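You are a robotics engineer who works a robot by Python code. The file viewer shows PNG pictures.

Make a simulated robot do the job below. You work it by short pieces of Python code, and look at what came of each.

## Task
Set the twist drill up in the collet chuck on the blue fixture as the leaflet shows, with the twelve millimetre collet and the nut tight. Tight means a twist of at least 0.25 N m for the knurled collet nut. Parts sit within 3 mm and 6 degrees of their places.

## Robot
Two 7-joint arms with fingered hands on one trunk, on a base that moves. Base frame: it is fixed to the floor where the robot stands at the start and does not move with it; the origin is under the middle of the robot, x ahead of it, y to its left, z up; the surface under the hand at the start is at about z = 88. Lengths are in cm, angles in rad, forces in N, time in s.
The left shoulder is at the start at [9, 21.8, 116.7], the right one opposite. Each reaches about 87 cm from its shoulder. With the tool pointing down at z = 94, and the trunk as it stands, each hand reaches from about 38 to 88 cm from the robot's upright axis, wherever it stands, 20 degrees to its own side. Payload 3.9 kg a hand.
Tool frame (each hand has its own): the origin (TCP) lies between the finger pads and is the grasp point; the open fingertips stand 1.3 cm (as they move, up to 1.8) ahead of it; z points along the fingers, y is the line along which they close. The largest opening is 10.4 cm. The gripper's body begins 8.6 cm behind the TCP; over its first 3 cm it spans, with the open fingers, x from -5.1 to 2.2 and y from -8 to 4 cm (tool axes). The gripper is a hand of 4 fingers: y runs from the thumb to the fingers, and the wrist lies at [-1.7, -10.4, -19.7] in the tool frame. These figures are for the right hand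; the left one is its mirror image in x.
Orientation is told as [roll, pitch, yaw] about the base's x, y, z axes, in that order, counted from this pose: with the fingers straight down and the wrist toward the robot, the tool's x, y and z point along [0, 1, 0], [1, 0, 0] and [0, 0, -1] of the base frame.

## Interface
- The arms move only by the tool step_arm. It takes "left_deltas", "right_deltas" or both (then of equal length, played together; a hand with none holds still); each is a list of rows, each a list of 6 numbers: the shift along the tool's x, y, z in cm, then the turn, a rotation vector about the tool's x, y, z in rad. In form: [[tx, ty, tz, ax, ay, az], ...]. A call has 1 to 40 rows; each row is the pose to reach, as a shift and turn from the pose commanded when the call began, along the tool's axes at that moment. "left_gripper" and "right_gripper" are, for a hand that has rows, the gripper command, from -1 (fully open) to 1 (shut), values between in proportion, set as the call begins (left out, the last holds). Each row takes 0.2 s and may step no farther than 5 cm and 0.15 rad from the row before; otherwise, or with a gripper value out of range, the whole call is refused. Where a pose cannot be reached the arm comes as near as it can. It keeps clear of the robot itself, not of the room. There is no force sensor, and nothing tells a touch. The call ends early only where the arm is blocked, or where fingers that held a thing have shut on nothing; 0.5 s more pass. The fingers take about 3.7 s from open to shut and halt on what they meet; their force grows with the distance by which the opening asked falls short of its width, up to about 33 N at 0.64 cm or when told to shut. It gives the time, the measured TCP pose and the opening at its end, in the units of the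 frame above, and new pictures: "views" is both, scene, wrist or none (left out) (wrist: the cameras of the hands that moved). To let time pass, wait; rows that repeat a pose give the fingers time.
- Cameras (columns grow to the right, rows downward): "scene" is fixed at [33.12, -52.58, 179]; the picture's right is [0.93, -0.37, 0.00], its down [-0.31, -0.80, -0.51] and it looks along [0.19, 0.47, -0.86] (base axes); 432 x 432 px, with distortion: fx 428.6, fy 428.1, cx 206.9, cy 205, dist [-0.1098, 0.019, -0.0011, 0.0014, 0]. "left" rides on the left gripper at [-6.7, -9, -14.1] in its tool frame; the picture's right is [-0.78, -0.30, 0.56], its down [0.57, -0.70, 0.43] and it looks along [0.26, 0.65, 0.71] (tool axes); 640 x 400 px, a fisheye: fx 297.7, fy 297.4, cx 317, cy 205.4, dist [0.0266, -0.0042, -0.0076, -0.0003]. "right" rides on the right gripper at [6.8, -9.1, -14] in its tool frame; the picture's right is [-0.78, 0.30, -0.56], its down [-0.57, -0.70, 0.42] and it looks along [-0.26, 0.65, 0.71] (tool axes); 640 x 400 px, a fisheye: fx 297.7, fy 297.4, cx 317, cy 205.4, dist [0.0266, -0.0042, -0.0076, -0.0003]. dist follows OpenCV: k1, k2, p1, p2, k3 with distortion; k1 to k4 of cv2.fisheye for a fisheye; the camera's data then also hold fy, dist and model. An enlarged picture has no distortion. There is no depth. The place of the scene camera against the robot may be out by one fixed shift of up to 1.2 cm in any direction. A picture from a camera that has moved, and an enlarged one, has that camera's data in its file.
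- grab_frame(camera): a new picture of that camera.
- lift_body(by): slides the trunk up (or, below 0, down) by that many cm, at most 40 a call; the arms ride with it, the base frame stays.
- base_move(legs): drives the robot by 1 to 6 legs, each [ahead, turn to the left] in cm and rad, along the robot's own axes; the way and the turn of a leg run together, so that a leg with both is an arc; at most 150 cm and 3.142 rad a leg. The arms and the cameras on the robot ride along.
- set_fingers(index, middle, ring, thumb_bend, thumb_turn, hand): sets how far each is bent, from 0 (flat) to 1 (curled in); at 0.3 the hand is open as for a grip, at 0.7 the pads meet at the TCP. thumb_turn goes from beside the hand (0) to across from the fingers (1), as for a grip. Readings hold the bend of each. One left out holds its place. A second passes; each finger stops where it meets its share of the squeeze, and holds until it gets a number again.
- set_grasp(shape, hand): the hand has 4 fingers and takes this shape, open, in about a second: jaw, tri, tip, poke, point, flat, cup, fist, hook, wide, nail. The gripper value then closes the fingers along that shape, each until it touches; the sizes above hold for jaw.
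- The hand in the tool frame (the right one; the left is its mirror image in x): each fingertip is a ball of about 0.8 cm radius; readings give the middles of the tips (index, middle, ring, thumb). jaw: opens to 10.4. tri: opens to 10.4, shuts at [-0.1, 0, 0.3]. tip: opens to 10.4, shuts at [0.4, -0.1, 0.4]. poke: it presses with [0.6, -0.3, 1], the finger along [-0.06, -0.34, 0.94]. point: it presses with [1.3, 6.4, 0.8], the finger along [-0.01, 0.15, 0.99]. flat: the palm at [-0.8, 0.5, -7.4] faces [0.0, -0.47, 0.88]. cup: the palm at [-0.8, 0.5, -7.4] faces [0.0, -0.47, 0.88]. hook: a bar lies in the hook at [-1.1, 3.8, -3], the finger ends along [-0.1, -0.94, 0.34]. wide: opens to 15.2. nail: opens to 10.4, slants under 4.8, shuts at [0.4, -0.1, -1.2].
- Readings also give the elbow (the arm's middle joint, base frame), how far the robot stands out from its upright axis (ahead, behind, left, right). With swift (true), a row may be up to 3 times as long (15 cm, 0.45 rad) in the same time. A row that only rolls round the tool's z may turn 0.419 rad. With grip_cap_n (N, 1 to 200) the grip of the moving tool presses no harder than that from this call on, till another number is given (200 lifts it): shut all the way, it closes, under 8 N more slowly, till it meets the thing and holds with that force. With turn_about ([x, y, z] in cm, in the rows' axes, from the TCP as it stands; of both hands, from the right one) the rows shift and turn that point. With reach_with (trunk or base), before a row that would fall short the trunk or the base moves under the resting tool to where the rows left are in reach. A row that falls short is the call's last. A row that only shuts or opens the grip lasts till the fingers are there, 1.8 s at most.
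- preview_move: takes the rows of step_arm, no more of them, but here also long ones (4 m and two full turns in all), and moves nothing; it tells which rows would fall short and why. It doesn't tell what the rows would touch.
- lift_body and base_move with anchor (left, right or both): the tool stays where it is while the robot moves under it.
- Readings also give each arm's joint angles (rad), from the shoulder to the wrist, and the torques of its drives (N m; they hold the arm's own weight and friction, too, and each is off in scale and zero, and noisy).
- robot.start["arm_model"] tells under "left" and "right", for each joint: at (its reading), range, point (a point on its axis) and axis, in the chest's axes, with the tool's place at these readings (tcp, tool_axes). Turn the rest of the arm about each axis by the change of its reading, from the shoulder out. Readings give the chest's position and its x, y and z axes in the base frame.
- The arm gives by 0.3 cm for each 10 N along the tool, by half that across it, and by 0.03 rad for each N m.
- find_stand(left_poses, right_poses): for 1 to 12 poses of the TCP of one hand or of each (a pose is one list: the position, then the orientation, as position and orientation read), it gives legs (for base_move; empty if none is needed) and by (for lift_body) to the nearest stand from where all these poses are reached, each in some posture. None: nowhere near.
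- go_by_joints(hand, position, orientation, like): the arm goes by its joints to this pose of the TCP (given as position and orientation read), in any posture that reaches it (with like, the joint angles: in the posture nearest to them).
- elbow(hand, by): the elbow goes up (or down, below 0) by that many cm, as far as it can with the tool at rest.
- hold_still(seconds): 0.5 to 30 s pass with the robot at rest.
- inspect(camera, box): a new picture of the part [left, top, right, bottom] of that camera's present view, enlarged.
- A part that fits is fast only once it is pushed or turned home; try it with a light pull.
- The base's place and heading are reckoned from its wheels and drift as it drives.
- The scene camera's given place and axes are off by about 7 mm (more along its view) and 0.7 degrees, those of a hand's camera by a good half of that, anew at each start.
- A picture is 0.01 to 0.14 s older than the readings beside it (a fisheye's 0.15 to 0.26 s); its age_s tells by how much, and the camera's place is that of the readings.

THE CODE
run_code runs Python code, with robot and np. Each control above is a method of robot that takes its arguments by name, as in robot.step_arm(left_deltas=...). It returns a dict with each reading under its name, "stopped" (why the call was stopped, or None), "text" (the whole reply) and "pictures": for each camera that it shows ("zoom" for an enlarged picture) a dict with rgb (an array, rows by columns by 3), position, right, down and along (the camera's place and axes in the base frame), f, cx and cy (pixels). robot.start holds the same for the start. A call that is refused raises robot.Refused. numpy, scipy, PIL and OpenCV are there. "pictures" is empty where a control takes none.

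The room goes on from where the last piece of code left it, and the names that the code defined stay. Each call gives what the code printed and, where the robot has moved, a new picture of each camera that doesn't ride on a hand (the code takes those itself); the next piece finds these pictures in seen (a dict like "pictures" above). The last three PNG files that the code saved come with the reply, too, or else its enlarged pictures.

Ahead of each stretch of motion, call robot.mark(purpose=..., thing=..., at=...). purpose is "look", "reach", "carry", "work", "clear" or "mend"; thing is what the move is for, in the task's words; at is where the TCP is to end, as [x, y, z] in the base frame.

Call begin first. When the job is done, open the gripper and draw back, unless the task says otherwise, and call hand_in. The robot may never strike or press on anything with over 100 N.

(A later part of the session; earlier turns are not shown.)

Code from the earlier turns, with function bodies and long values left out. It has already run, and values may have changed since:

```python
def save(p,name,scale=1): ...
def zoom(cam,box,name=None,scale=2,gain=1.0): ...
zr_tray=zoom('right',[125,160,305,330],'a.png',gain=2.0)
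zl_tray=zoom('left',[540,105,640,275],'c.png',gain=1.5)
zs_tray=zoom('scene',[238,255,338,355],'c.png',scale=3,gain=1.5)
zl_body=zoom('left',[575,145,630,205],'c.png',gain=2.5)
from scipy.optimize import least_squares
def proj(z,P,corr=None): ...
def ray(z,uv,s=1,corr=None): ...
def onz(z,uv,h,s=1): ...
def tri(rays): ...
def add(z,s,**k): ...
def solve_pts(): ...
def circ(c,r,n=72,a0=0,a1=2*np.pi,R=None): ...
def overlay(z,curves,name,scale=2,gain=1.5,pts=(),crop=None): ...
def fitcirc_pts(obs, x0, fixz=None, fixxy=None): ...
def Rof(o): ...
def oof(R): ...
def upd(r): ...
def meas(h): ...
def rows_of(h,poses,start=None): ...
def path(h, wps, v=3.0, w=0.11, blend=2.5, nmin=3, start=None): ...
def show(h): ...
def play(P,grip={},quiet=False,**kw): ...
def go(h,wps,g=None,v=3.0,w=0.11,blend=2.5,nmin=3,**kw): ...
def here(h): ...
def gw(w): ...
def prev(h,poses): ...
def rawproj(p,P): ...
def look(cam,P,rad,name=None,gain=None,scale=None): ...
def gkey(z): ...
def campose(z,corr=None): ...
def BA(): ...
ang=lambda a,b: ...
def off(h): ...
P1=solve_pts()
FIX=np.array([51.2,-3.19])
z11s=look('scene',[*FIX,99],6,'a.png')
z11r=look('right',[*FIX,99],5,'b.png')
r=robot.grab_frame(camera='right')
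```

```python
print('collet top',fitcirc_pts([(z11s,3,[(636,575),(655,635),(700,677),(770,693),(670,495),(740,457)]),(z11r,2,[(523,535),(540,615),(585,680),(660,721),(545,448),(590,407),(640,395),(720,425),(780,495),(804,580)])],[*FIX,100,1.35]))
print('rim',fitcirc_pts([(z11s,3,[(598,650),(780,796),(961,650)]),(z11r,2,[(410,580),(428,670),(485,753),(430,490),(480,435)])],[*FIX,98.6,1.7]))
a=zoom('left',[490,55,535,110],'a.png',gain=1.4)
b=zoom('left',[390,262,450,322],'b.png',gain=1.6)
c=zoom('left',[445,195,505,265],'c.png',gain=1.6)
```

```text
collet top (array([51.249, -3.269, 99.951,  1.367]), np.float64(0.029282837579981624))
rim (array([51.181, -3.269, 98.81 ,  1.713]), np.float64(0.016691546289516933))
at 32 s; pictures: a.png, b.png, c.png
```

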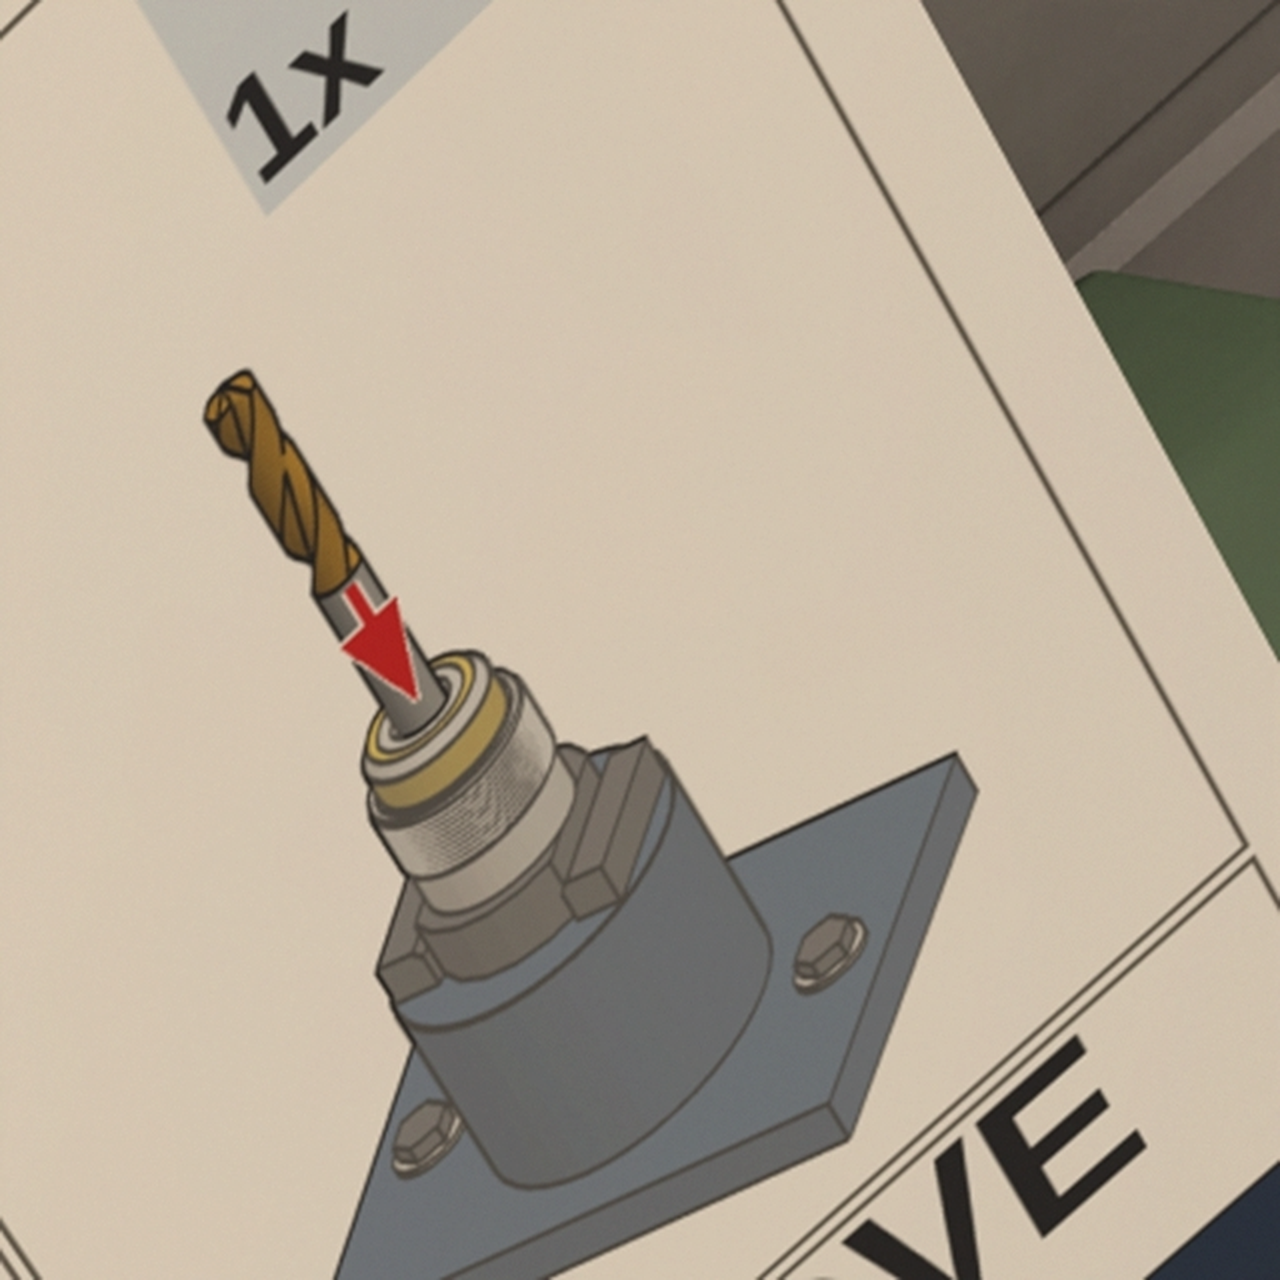

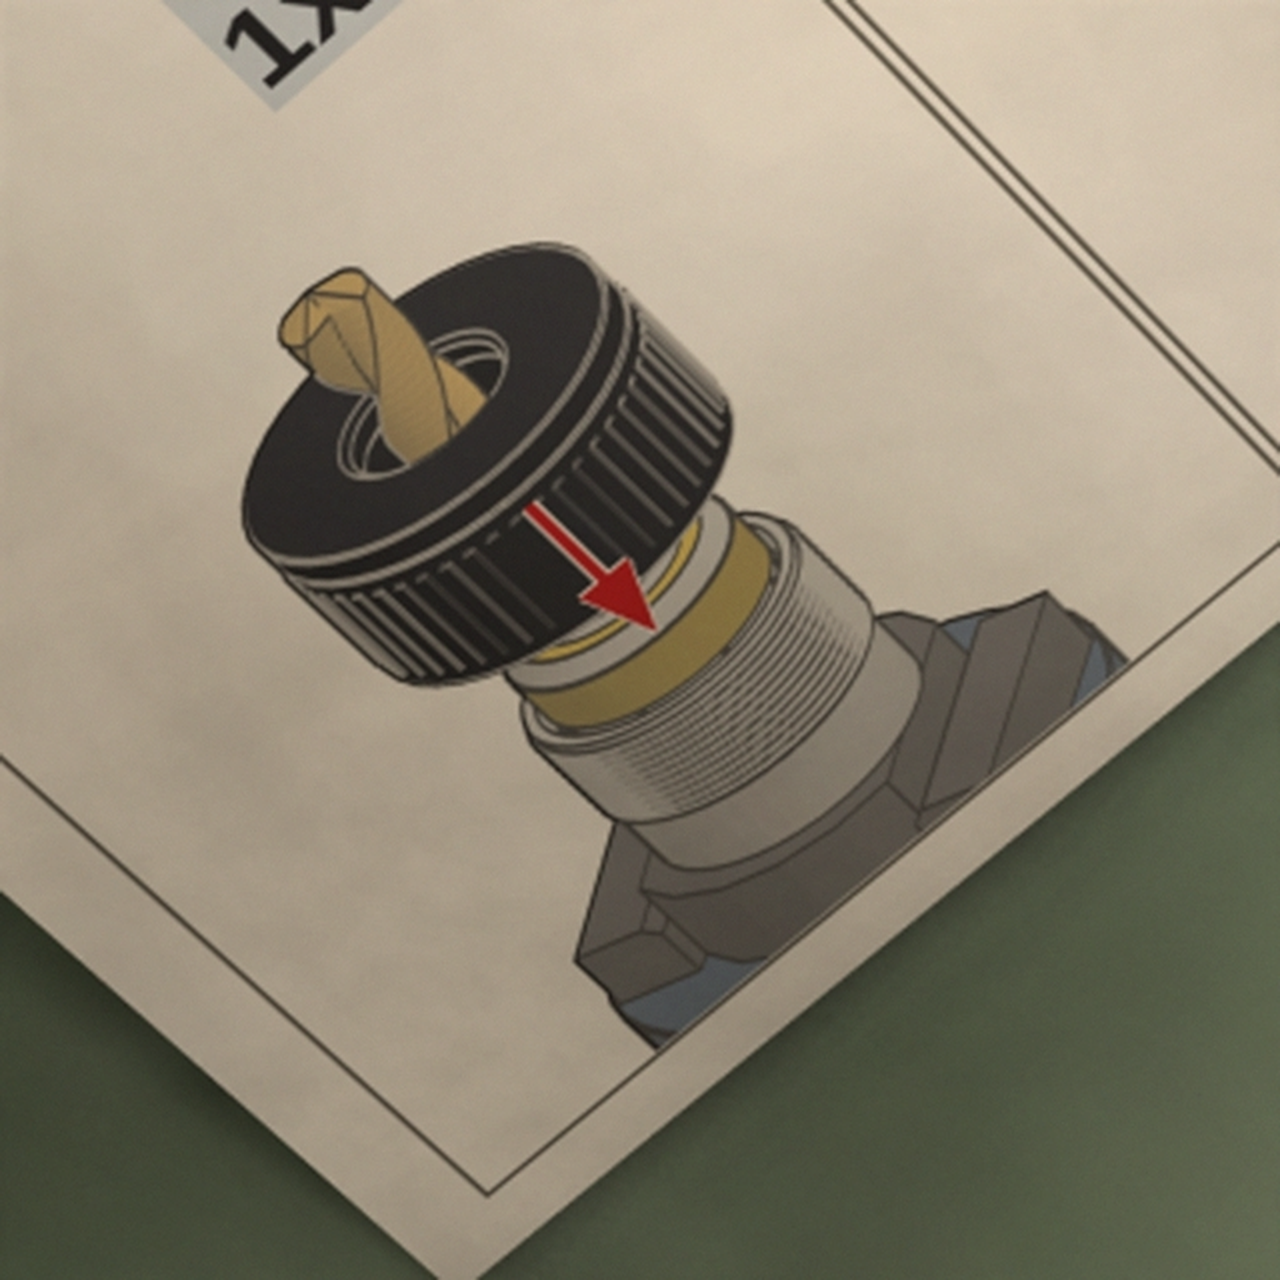

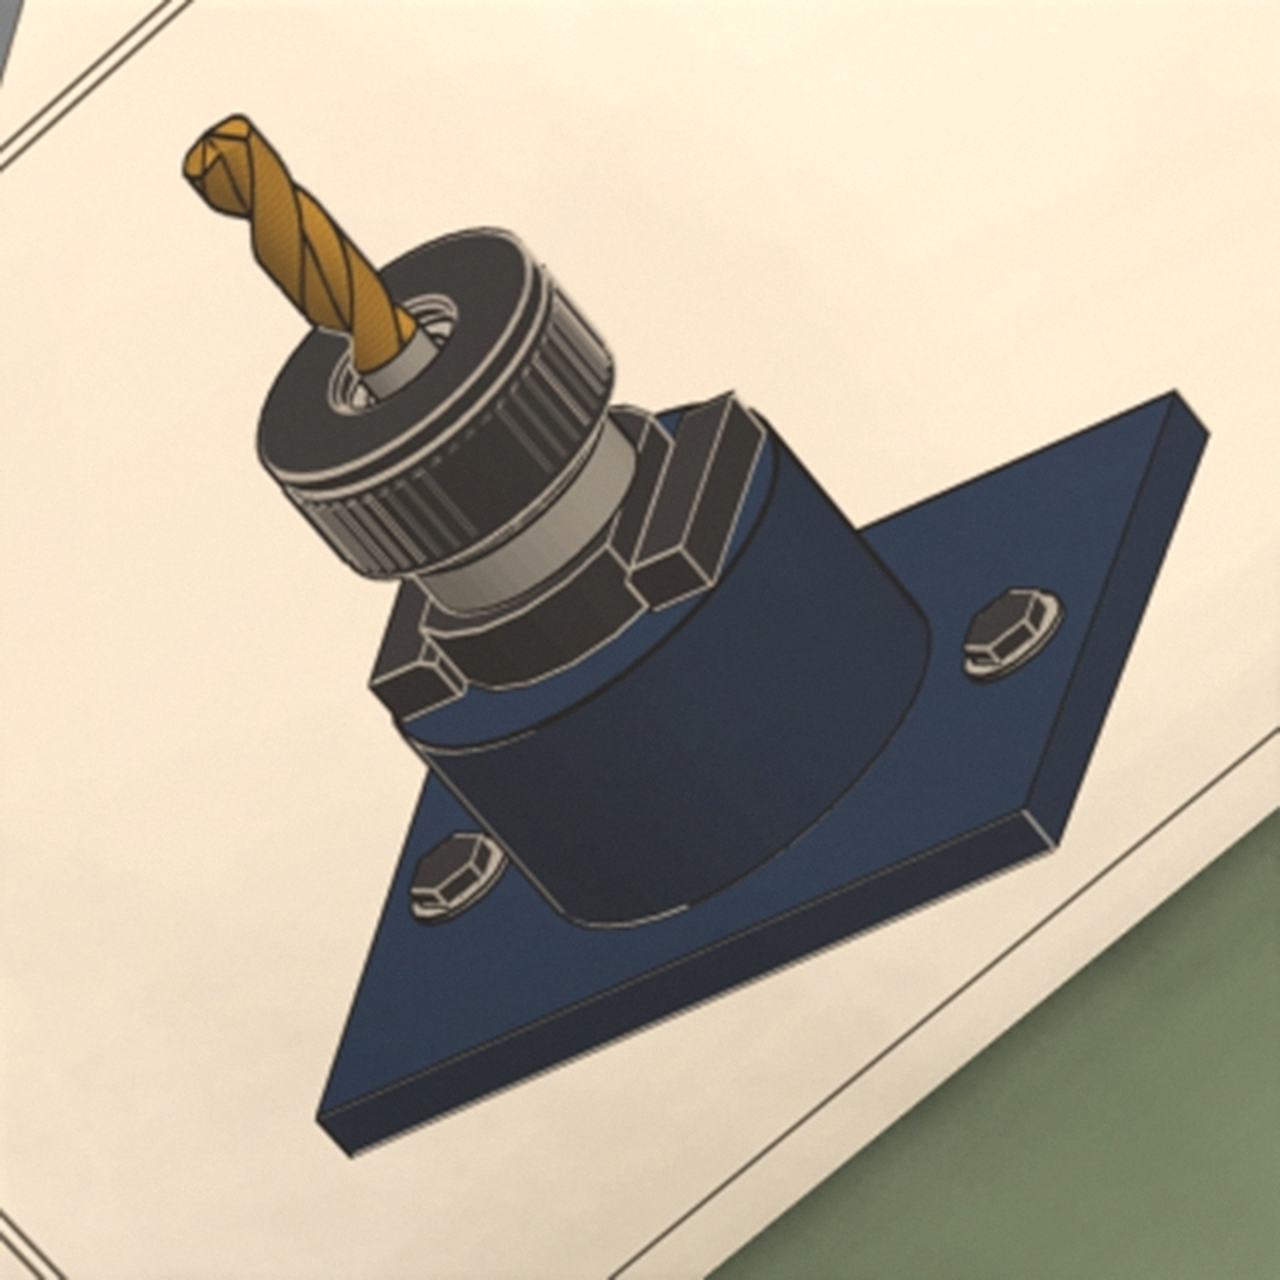

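```python
dh=fitcirc_pts([(zl_body,2,[(1082,252),(1110,274),(1160,280),(1210,268)]),(zs_tray,3,[(884,520),(895,547),(920,557),(946,548)])],[62,-33,93,.6]); print(dh)
print('drill tip',tri([ray(zs_tray,(990,404),3),ray(zl_tray,(1117,823),2),ray(zr_tray,(1178,433),2)]))
DR=dh[0][:2]
robot.mark(purpose='reach',thing='twist drill',at=[float(DR[0]),float(DR[1]),96.3])
xy=DR+[0.05,0.17]
P=path('right',[[51.31,-3.42,104.5,0,0,0],[*xy,104.5,0,0,0],[*xy,99.5,0,0,0]],v=3.5,blend=[2.2,4])
r=play({'right':P})
z12r=look('right',[*DR,94],6.5,'a.png')
z12s=look('scene',[*FIX,98],6,'b.png')
z12l=look('left',[*FIX,98],5,'c.png')
```

```text
(array([ 62.599, -33.852,  92.834,   0.573]), np.float64(0.00951274177281108))
drill tip (array([ 62.596, -33.737,  98.566]), [np.float64(0.07009141757127295), np.float64(0.08942267880031193), np.float64(0.12233785853981692)])
right pos [62.49, -33.72, 99.22] ori [0.001, 0.001, 0.001] cmd [ 62.649 -33.682  99.5  ] [0. 0. 0.] w 4.65 t 35.4
  tips [[1.01, 3.13, 0.34], [-1.06, 3.09, 0.38], [-3.01, -0.66, -5.45], [0.01, -3.2, 0.29]] bend [0.52, 0.52, 0.95, 0.52, 1.0]
  q [0.737, 1.415, -0.644, 1.918, 1.134, -1.131, 0.726] tau [14.55, 10.38, 11.02, -0.71, -1.28, 0.7, 0.09] elbow [19.69, -48.68, 114.27] chest [0.11, -0.03, 115.06]
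at 35 s; pictures: scene, a.png, b.png, c.png
```

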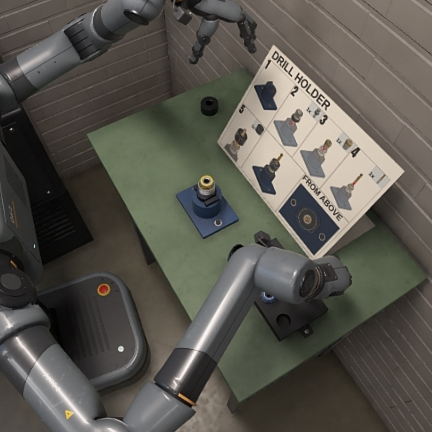

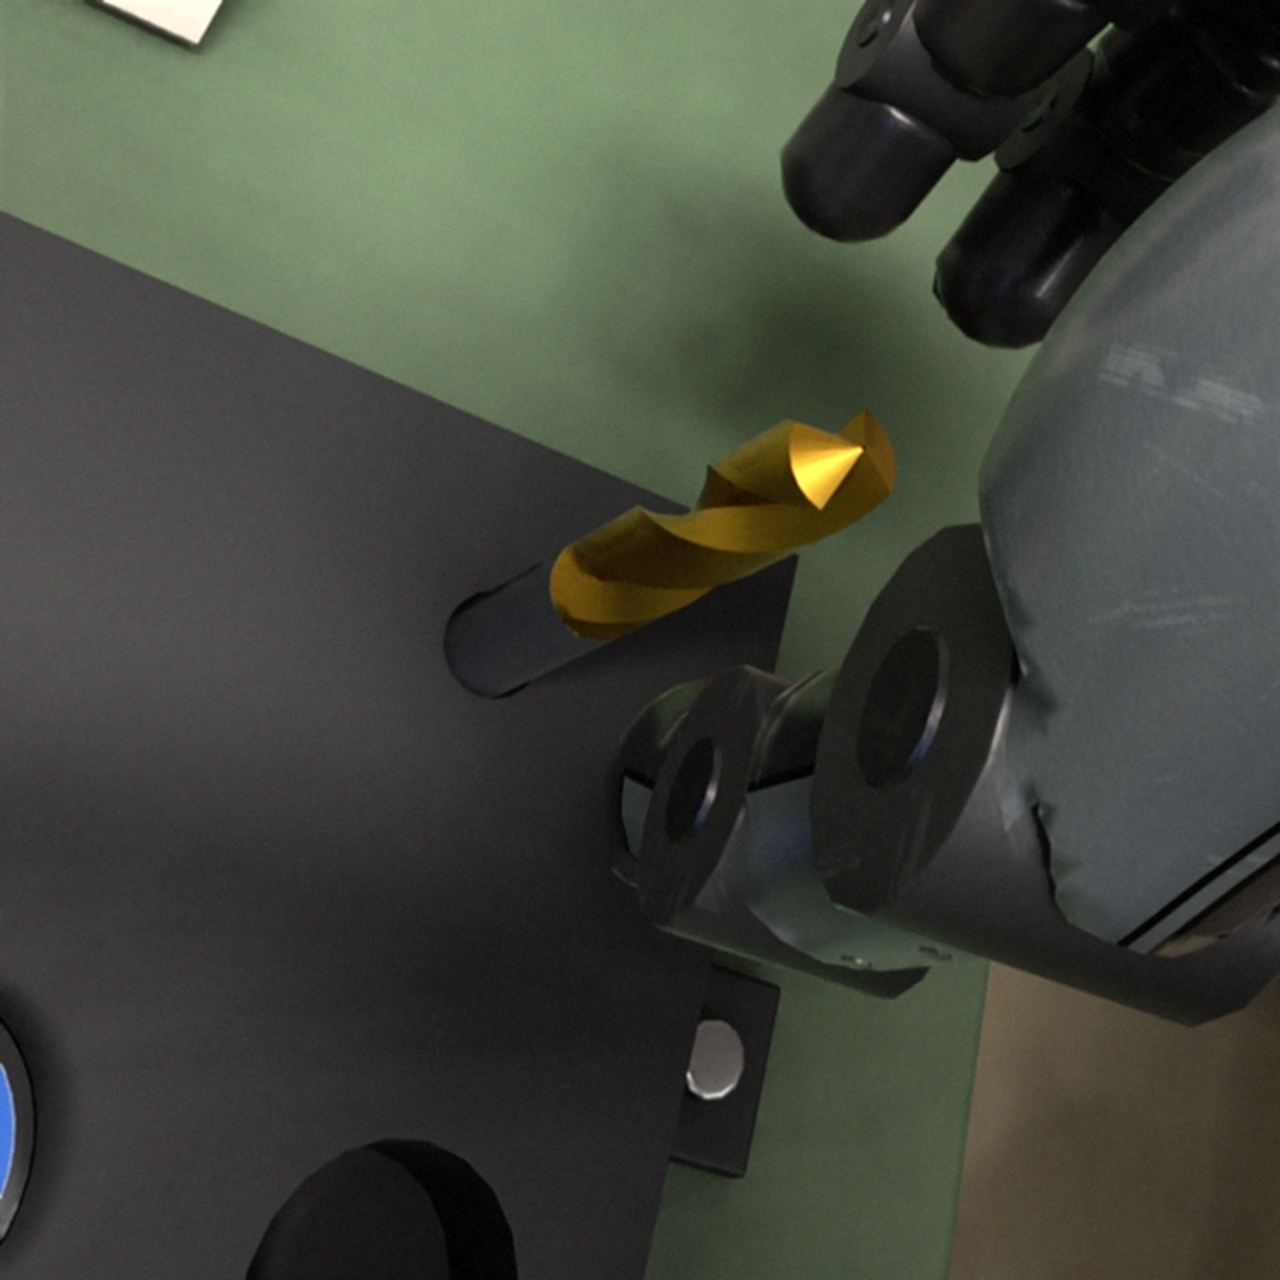

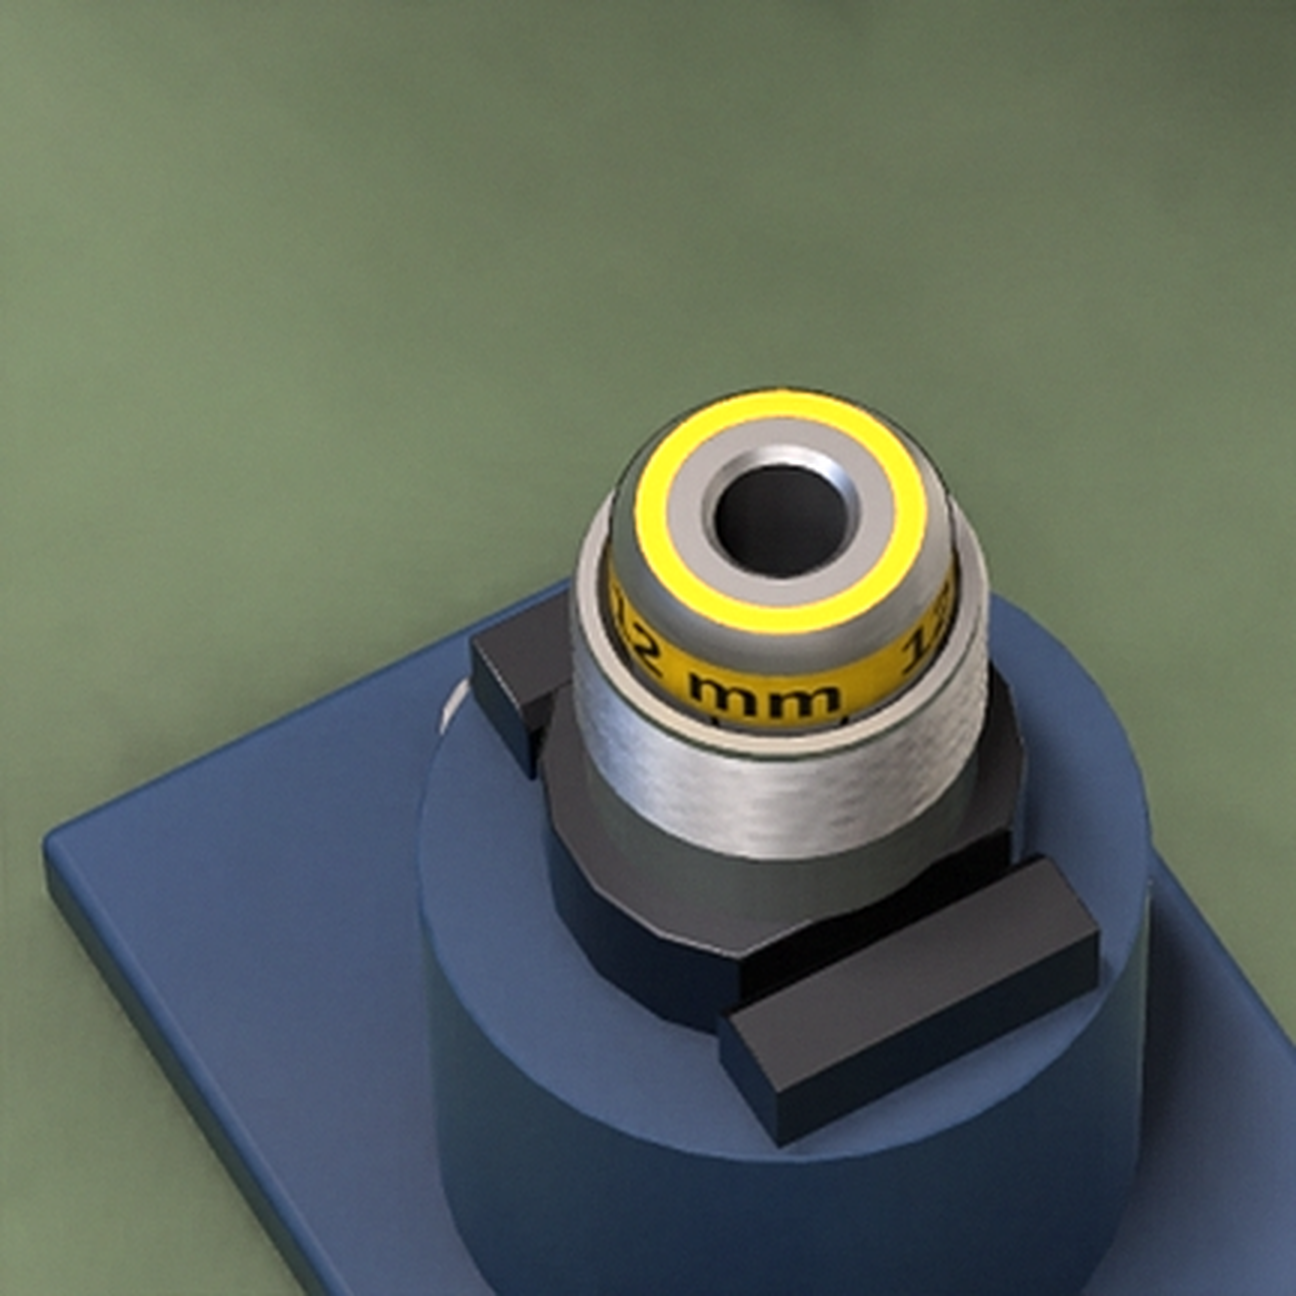

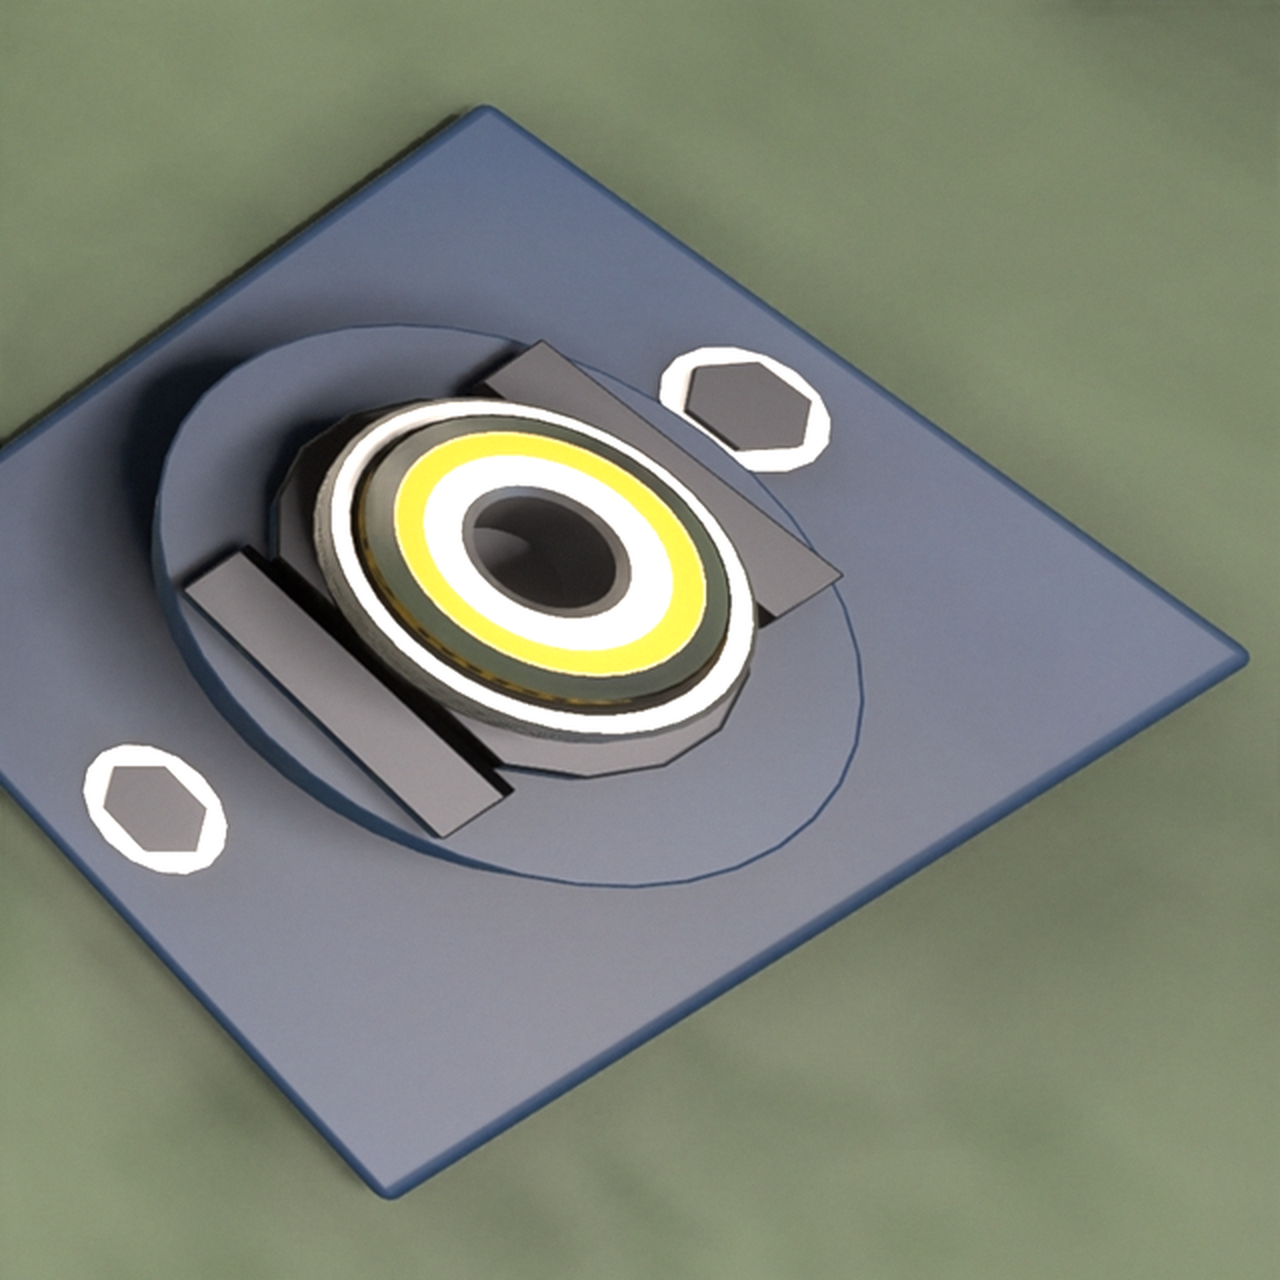

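```python
def localshift(z,s,**k):
    # shift of the world model that explains this view (3 dof)
    def f(t): return np.concatenate([np.cross(P1[n][0]+t-ray(z,uv,s)[0],ray(z,uv,s)[1]) for n,uv in k.items()]+[t*0.05])
    r=least_squares(f,np.zeros(3)); return r.x,np.abs(r.fun).max()
t,e=localshift(z12r,2,tFR=(799,555),leafR=(196,43),tabR=(713,1058)); print(t,e)
print('hole',fitcirc_pts([(z12r,2,[(443,640),(455,608),(490,591),(460,683),(495,698),(525,686)])],[62,-33,90,.7],fixz=89.83+t[2]))
print('flute start',fitcirc_pts([(z12r,2,[(549,583),(557,612),(578,635),(605,640),(560,552)])],[62,-33,90,.7],fixz=92.83+t[2]))
for h in (98.3,98.5,98.7): print(onz(z12r,(864,448),h,2))
print(tri([ray(zs_tray,(990,404),3),ray(z12r,(864,448),2)]))
print(tri([ray(zr_tray,(1188,433),2),ray(z12r,(864,448),2)]))
print('collet top',fitcirc_pts([(z12s,3,[(636,512),(782,391),(927,512),(782,634)]),(z12l,2,[(395,515),(505,431),(706,595),(595,676)])],[*FIX,100,1.35]))
print('rim',fitcirc_pts([(z12s,3,[(598,590),(962,590),(780,735)]),(z12l,2,[(350,520),(470,418),(732,610),(600,714)])],[*FIX,98.6,1.7]))
```

```text
[-0.032  0.022  0.066] 0.07028520955383577
hole (array([ 62.611, -33.834,  89.896,   0.673]), np.float64(0.004761853990415396))
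flute start (array([-4901.351,  2991.375,    92.896,  5812.674]), np.float64(0.15967409118147483))
[ 62.83  -33.981  98.3  ]
[ 62.705 -33.891  98.5  ]
[ 62.581 -33.802  98.7  ]
(array([ 62.555, -33.816,  98.678]), [np.float64(0.035071175706776876), np.float64(0.035071175706768876)])
(array([ 62.475, -33.726,  98.882]), [np.float64(0.0077142933697942045), np.float64(0.007714293369794904)])
collet top (array([51.111, -3.224, 99.949,  1.358]), np.float64(0.054630405813093086))
rim (array([51.088, -3.22 , 98.779,  1.716]), np.float64(0.06157703011960847))
at 35 s; pictures: none, as the robot has not moved
```

```python
go('right',[[62.73,-33.64,96.0,0,0,0]],g=gw(3.0),v=1.5)
r=play({'right':[here('right')]},{'right':1},grip_cap_n=10)
z13r=look('right',[*DR,94],6,'a.png')
z13l=look('left',[*DR,94],6,'b.png')
```

```text
right pos [62.67, -33.45, 95.76] ori [0.002, 0.001, 0.001] cmd [ 62.73 -33.64  96.  ] [0. 0. 0.] w 2.98 t 36.7
  tips [[0.9, 2.32, 0.42], [-1.02, 2.25, 0.38], [-3.01, -0.66, -5.45], [-0.06, -2.32, 0.29]] bend [0.58, 0.59, 0.95, 0.59, 1.0]
  q [0.691, 1.379, -0.677, 1.908, 1.059, -1.079, 0.749] tau [13.96, 10.49, 11.03, -0.61, -1.35, 0.8, 0.06] elbow [20.02, -48.54, 112.82] chest [0.11, -0.03, 115.06]
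right pos [62.69, -33.46, 95.73] ori [0.002, 0.001, 0.001] cmd [ 62.73 -33.64  96.  ] [0. 0. 0.] w 0.37 t 38.6
  tips [[0.66, 0.59, 0.4], [-1.1, 1.01, 0.38], [-3.04, -0.71, -6.01], [0.03, -0.97, 0.29]] bend [0.7, 0.68, 0.99, 0.68, 1.0]
  q [0.689, 1.379, -0.677, 1.908, 1.059, -1.079, 0.749] tau [14.73, 10.77, 11.2, -0.01, -1.34, 0.81, 0.08] elbow [20.02, -48.54, 112.82] chest [0.12, -0.04, 115.06]
at 39 s; pictures: scene, a.png, b.png
```

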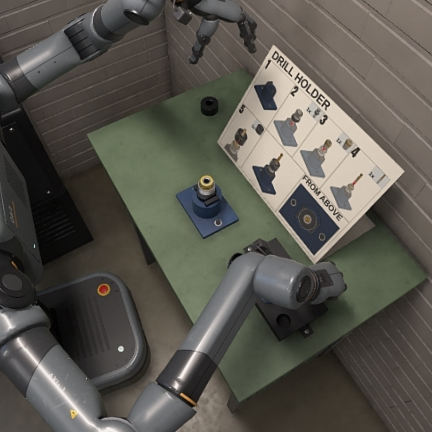

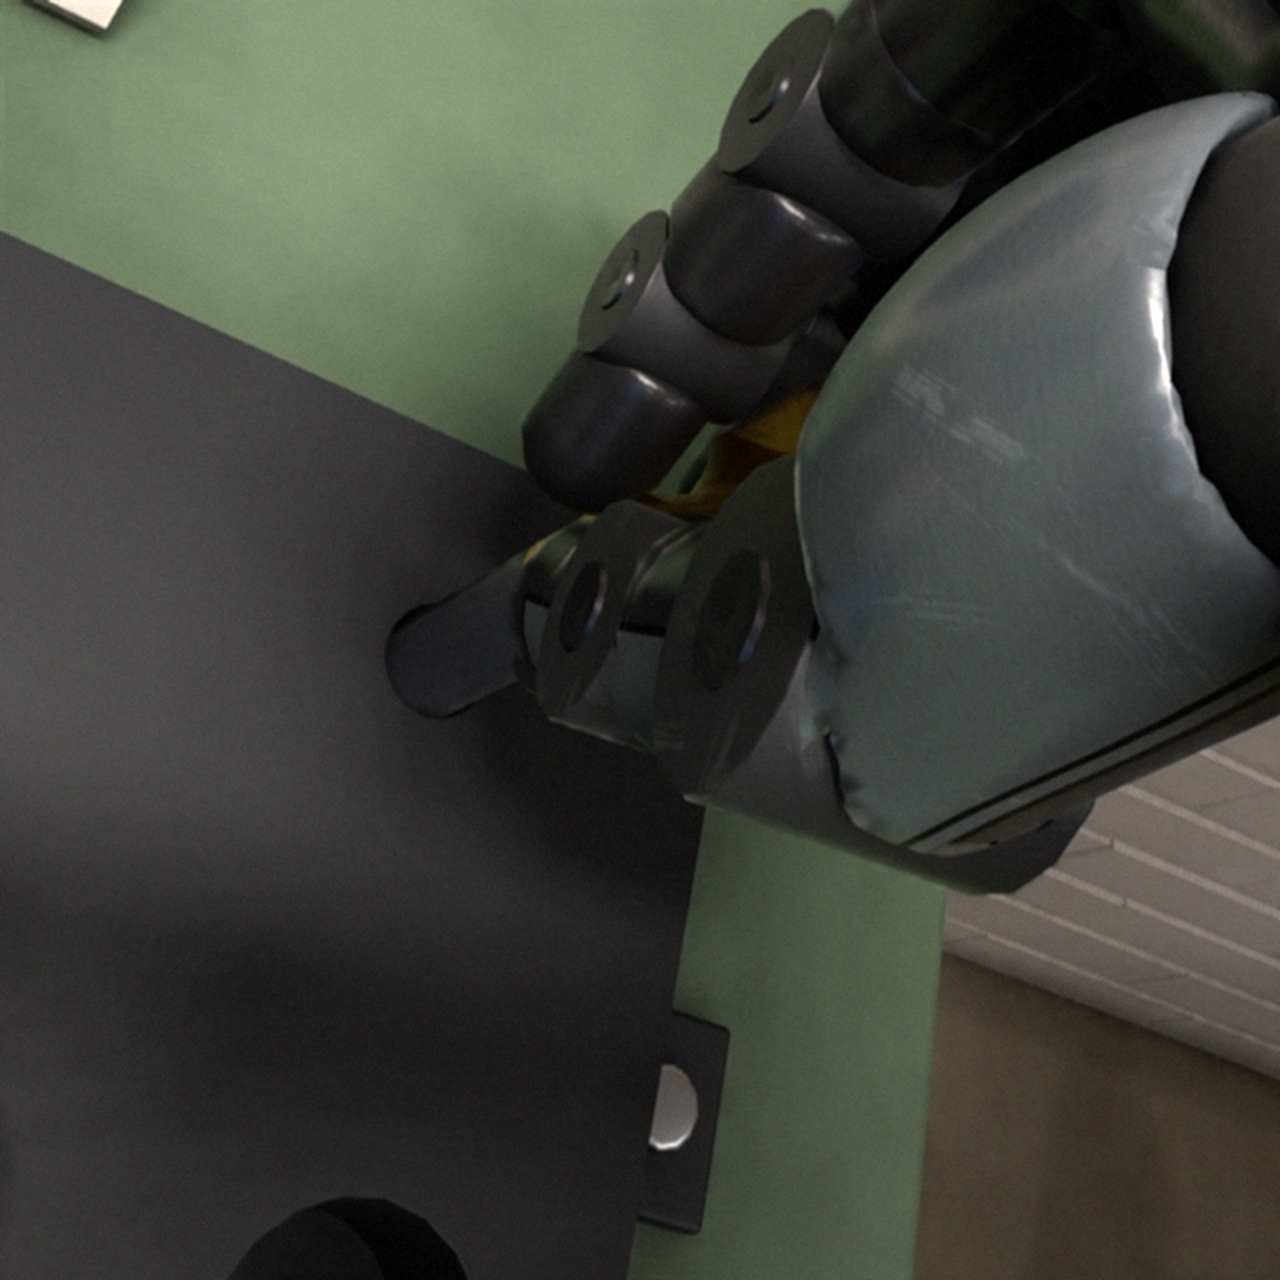

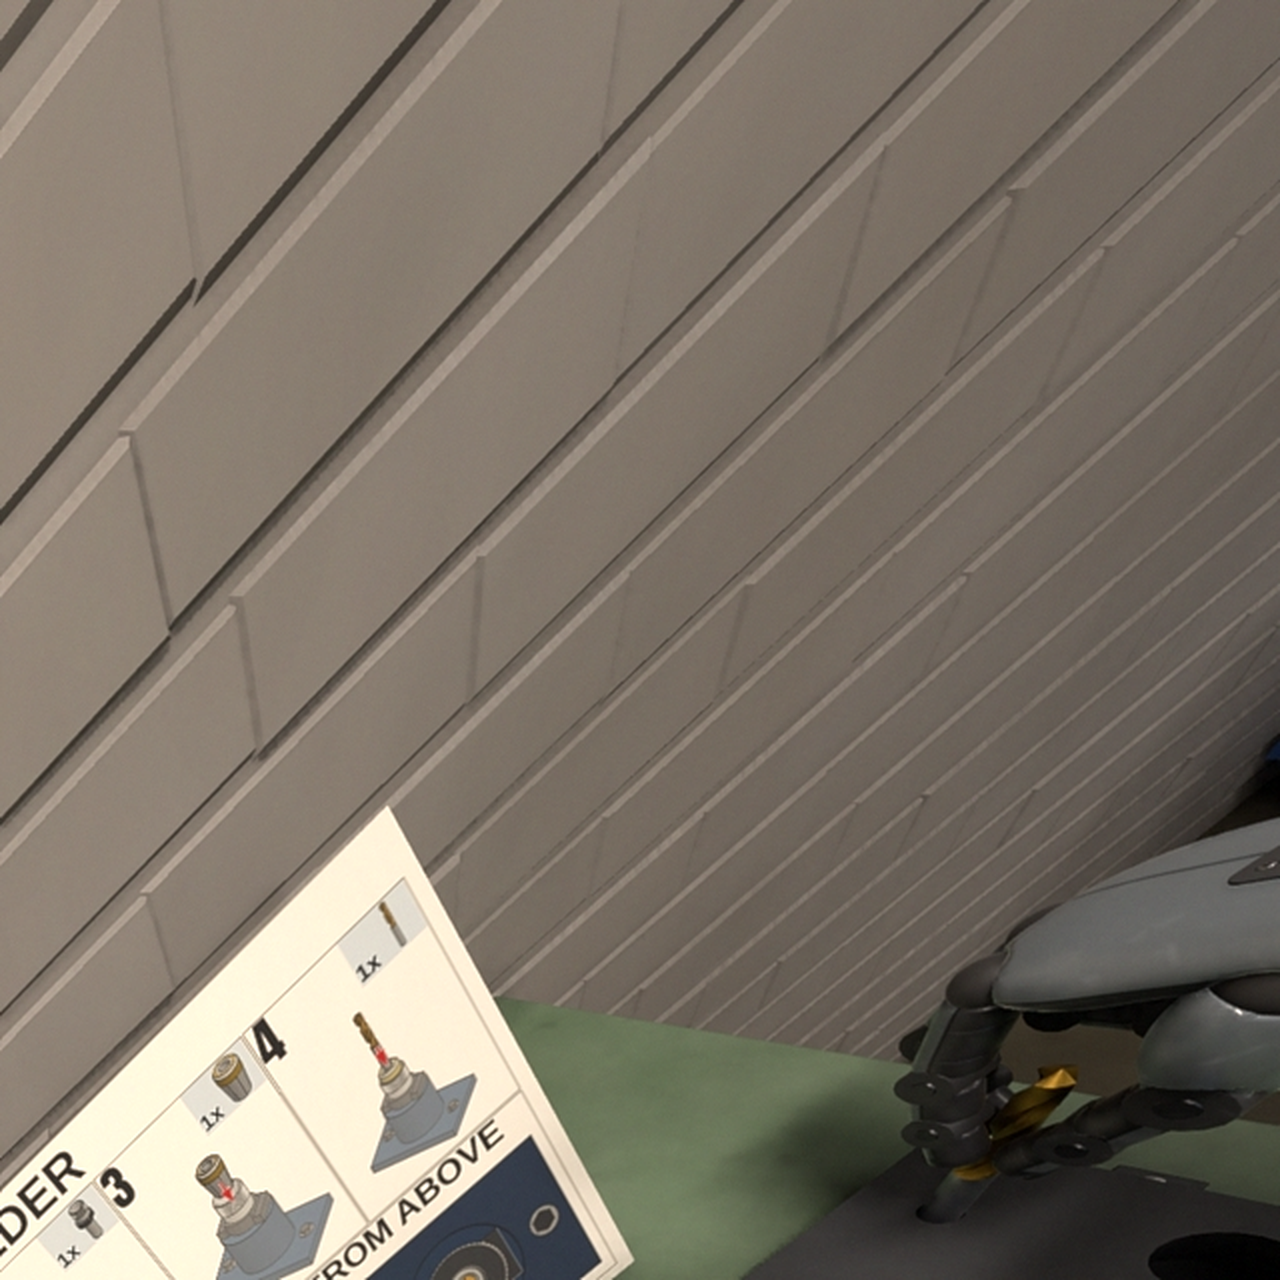

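```python
robot.mark(purpose='carry',thing='twist drill',at=[51.1,-2.9,103.6])
h0=here('right')
A=[h0+[0,0.05,d,0,0,0] for d in (0.3,0.9,1.7,2.7,4.0)]
B=path('right',[[62.73,-33.59,110.0,0,0,0],[51.12,-3.0,110.0,0,0,0],[51.12,-3.0,108.5,0,0,0]],v=3.0,w=0.11,blend=[8,1.5],start=(A[-1][:3],A[-1][3:]))
r=play({'right':np.r_[A,B]})
```

```text
right pos [51.06, -3.11, 108.28] ori [0.002, -0.001, 0.001] cmd [ 51.12  -3.   108.5 ] [0. 0. 0.] w 0.28 t 43.5
  tips [[0.73, 0.47, 0.4], [-1.02, 0.98, 0.28], [-3.04, -0.57, -6.39], [0.03, -0.97, 0.29]] bend [0.71, 0.69, 1.0, 0.68, 1.0]
  q [1.292, 0.894, -0.894, 2.236, 1.038, -1.784, 1.442] tau [15.61, 4.23, 9.79, -1.42, -1.55, 0.11, 0.1] elbow [33.85, -36.87, 115.8] chest [-0.03, -0.12, 115.07]
at 44 s; pictures: scene
```

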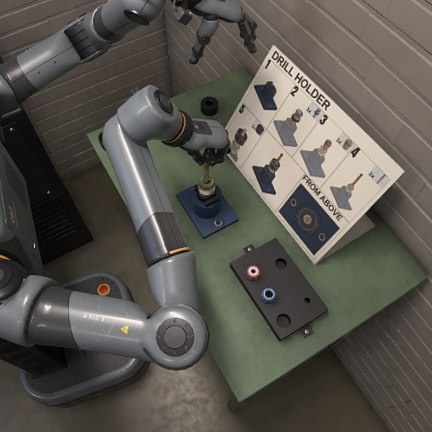

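```python
z14s=look('scene',[*FIX,102],6,'a.png')
z14r=look('right',[*FIX,101.5],4,'b.png')
```

```text
at 44 s; pictures: a.png, b.png
```

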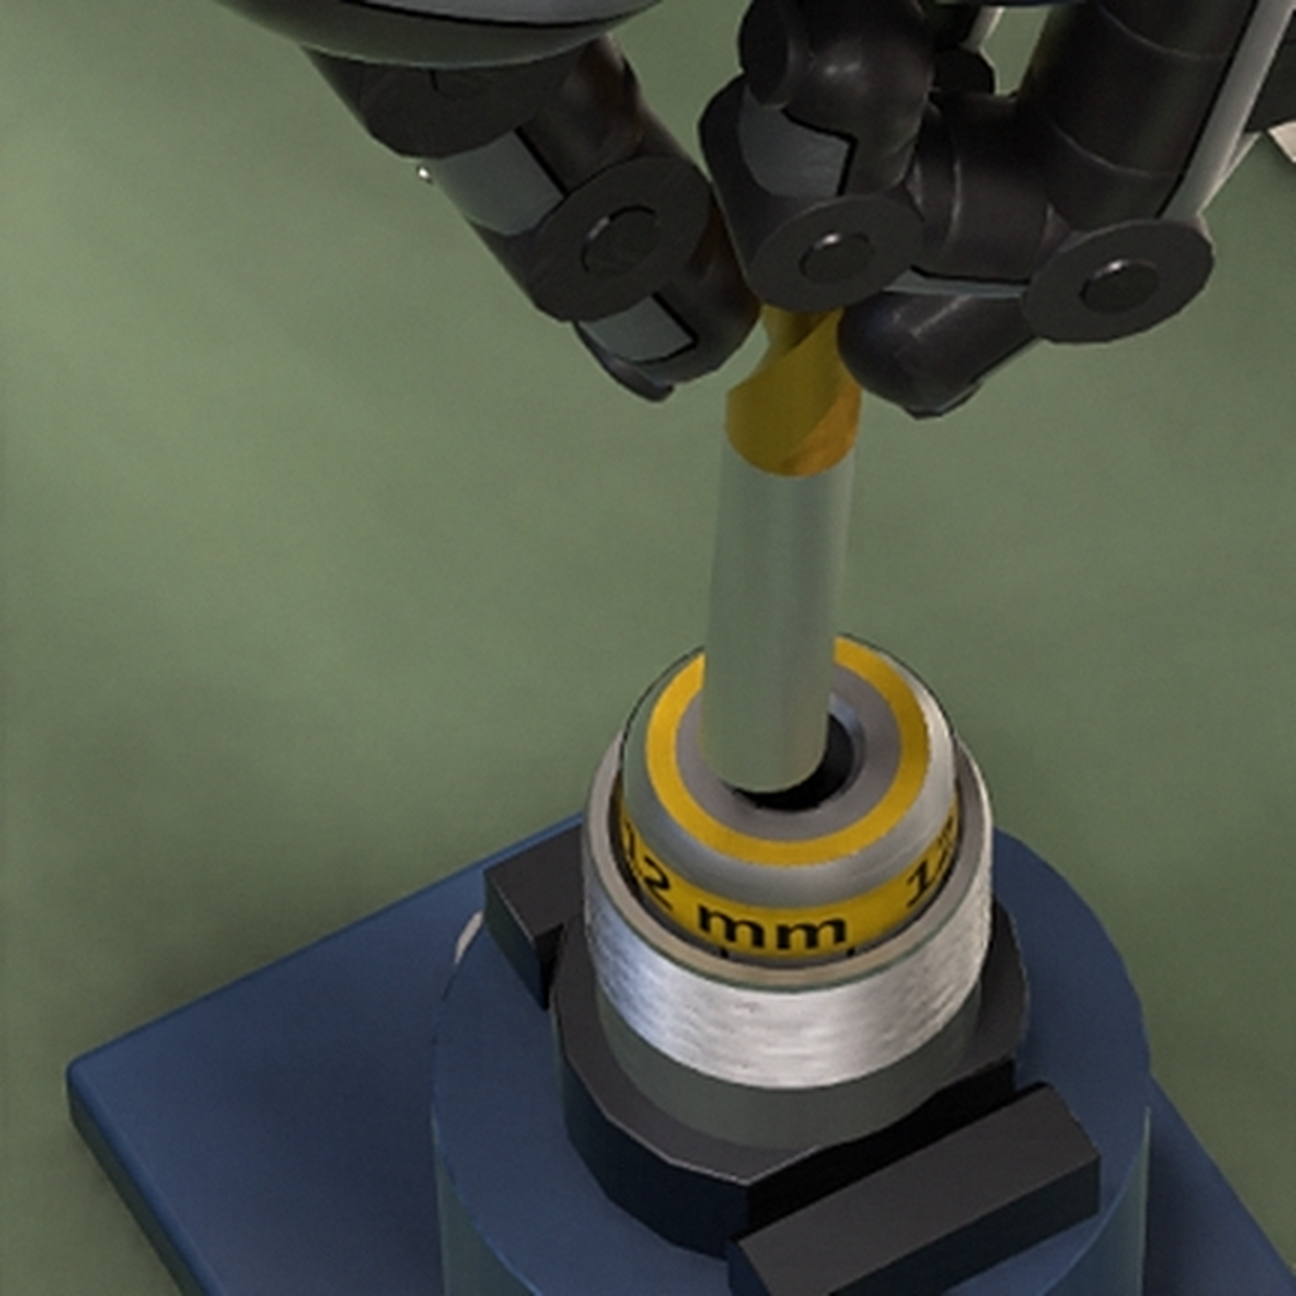

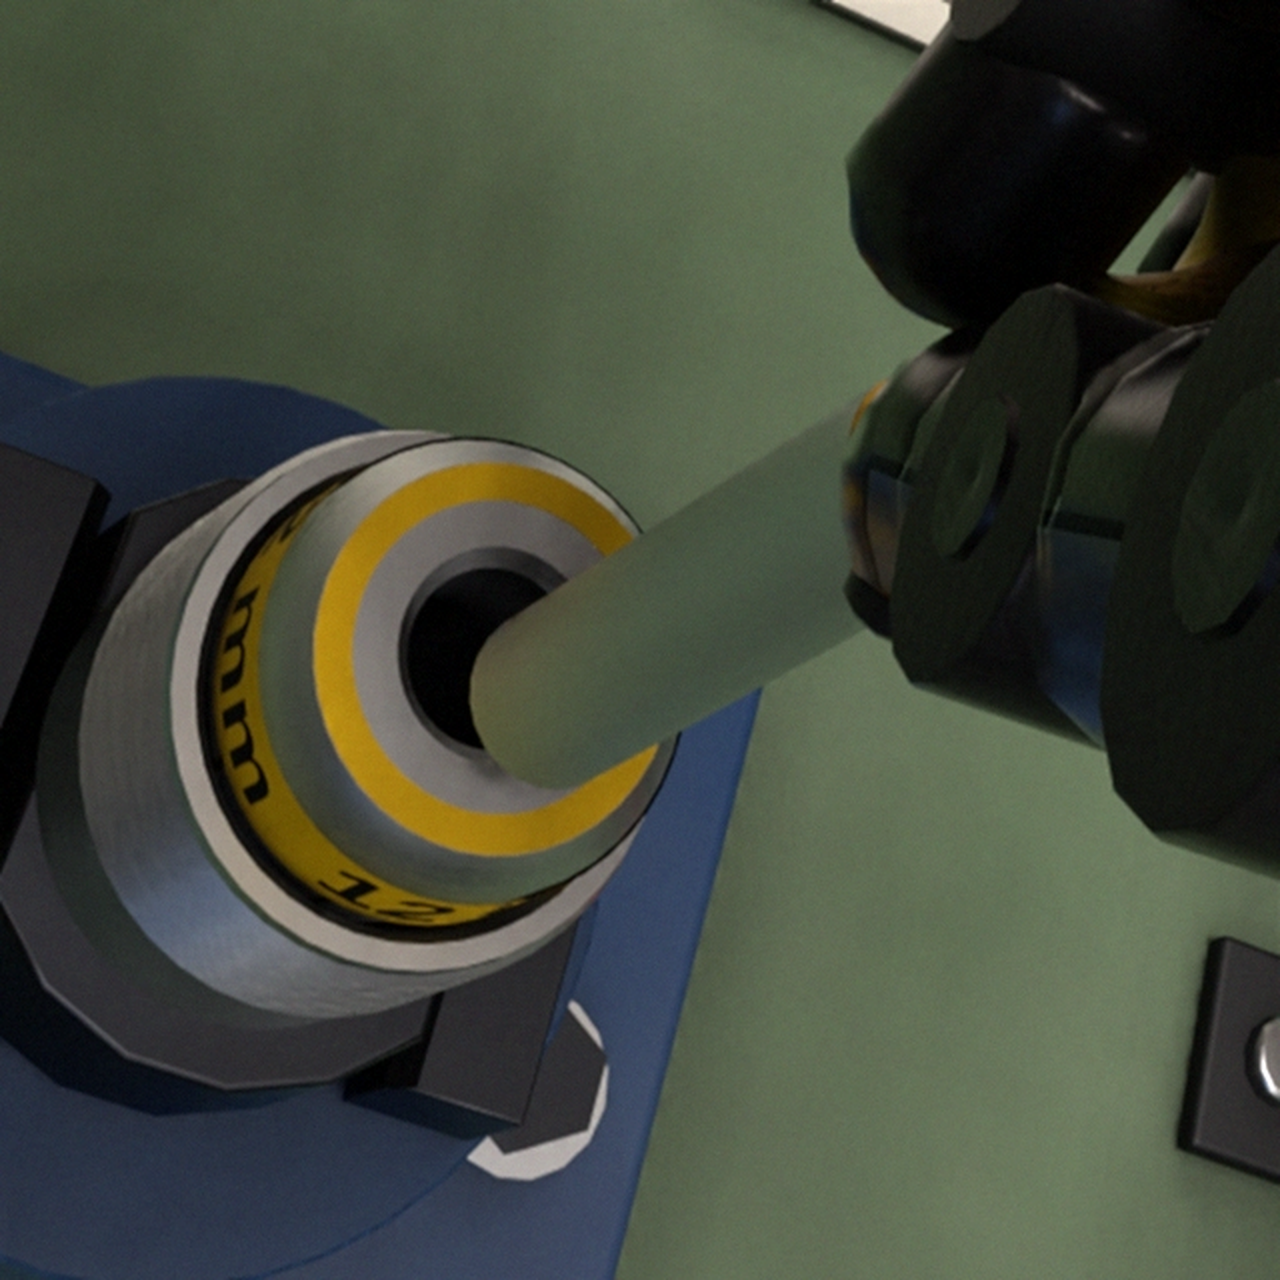

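```python
def fitaxis(obs,rad,z0,x0):
    def f(x):
        a=np.array([x[2],x[3],1.]); c=np.array([x[0],x[1],z0]); out=[]
        for z,s,L in obs:
            for uv in L:
                p,d=ray(z,uv,s); n=np.cross(a,d); n/=np.linalg.norm(n); out.append(abs(n@(p-c))-x[4])
        return out+[(x[4]-rad)*0.1]
    r=least_squares(f,np.r_[x0,rad]); return r.x,np.std(r.fun)
ct=[(z14s,3,[(645,748),(929,748),(788,866),(675,675),(880,657),(690,834),(886,834)]),(z14r,2,[(313,655),(340,755),(400,823),(495,857),(590,830),(650,765),(335,560),(400,490),(490,463),(560,480),(625,525)])]
print('collet top',fitcirc_pts(ct,[*FIX,100,1.35]))
print('bottom',fitcirc_pts([(z14s,3,[(699,742),(718,776),(763,793),(805,780),(826,745)]),(z14r,2,[(470,695),(483,743),(515,776),(558,789),(480,650)])],[51,-3.4,100.5,.6]))
ax=fitaxis([(z14s,3,[(723,445),(713,560),(704,660),(700,730),(856,445),(843,570),(833,660),(827,735)]),(z14r,2,[(520,613),(600,561),(700,497),(840,411),(620,763),(680,733),(760,688),(860,632)])],.6,100.5,[51,-3.4,0,0]); print(ax)
```

```text
collet top (array([51.173, -3.169, 99.835,  1.355]), np.float64(0.020998958233462206))
bottom (array([ 50.844,  -3.427, 100.536,   0.61 ]), np.float64(0.016195751010305518))
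(array([50.836, -3.453,  0.066,  0.001,  0.602]), np.float64(0.007232346379686849))
at 44 s; pictures: none, as the robot has not moved
```

```python
h0=here('right'); tg=np.array([51.02,-2.80,108.1,0,-0.055,0])
r=play({'right':[h0+(tg-h0)*k for k in (0.3,0.7,1.0)]})
```

```text
right pos [51.04, -2.87, 107.88] ori [0.0, -0.048, 0.001] cmd [ 51.02  -2.8  108.1 ] [ 0.    -0.055  0.   ] w 0.28 t 44.6
  tips [[0.73, 0.47, 0.4], [-1.02, 0.98, 0.28], [-3.04, -0.57, -6.39], [0.03, -0.97, 0.29]] bend [0.71, 0.69, 1.0, 0.68, 1.0]
  q [1.283, 0.895, -0.923, 2.272, 0.97, -1.773, 1.47] tau [15.64, 4.05, 9.61, -1.42, -1.63, 0.07, 0.14] elbow [33.49, -37.13, 115.48] chest [-0.03, -0.12, 115.07]
at 45 s; pictures: scene
```

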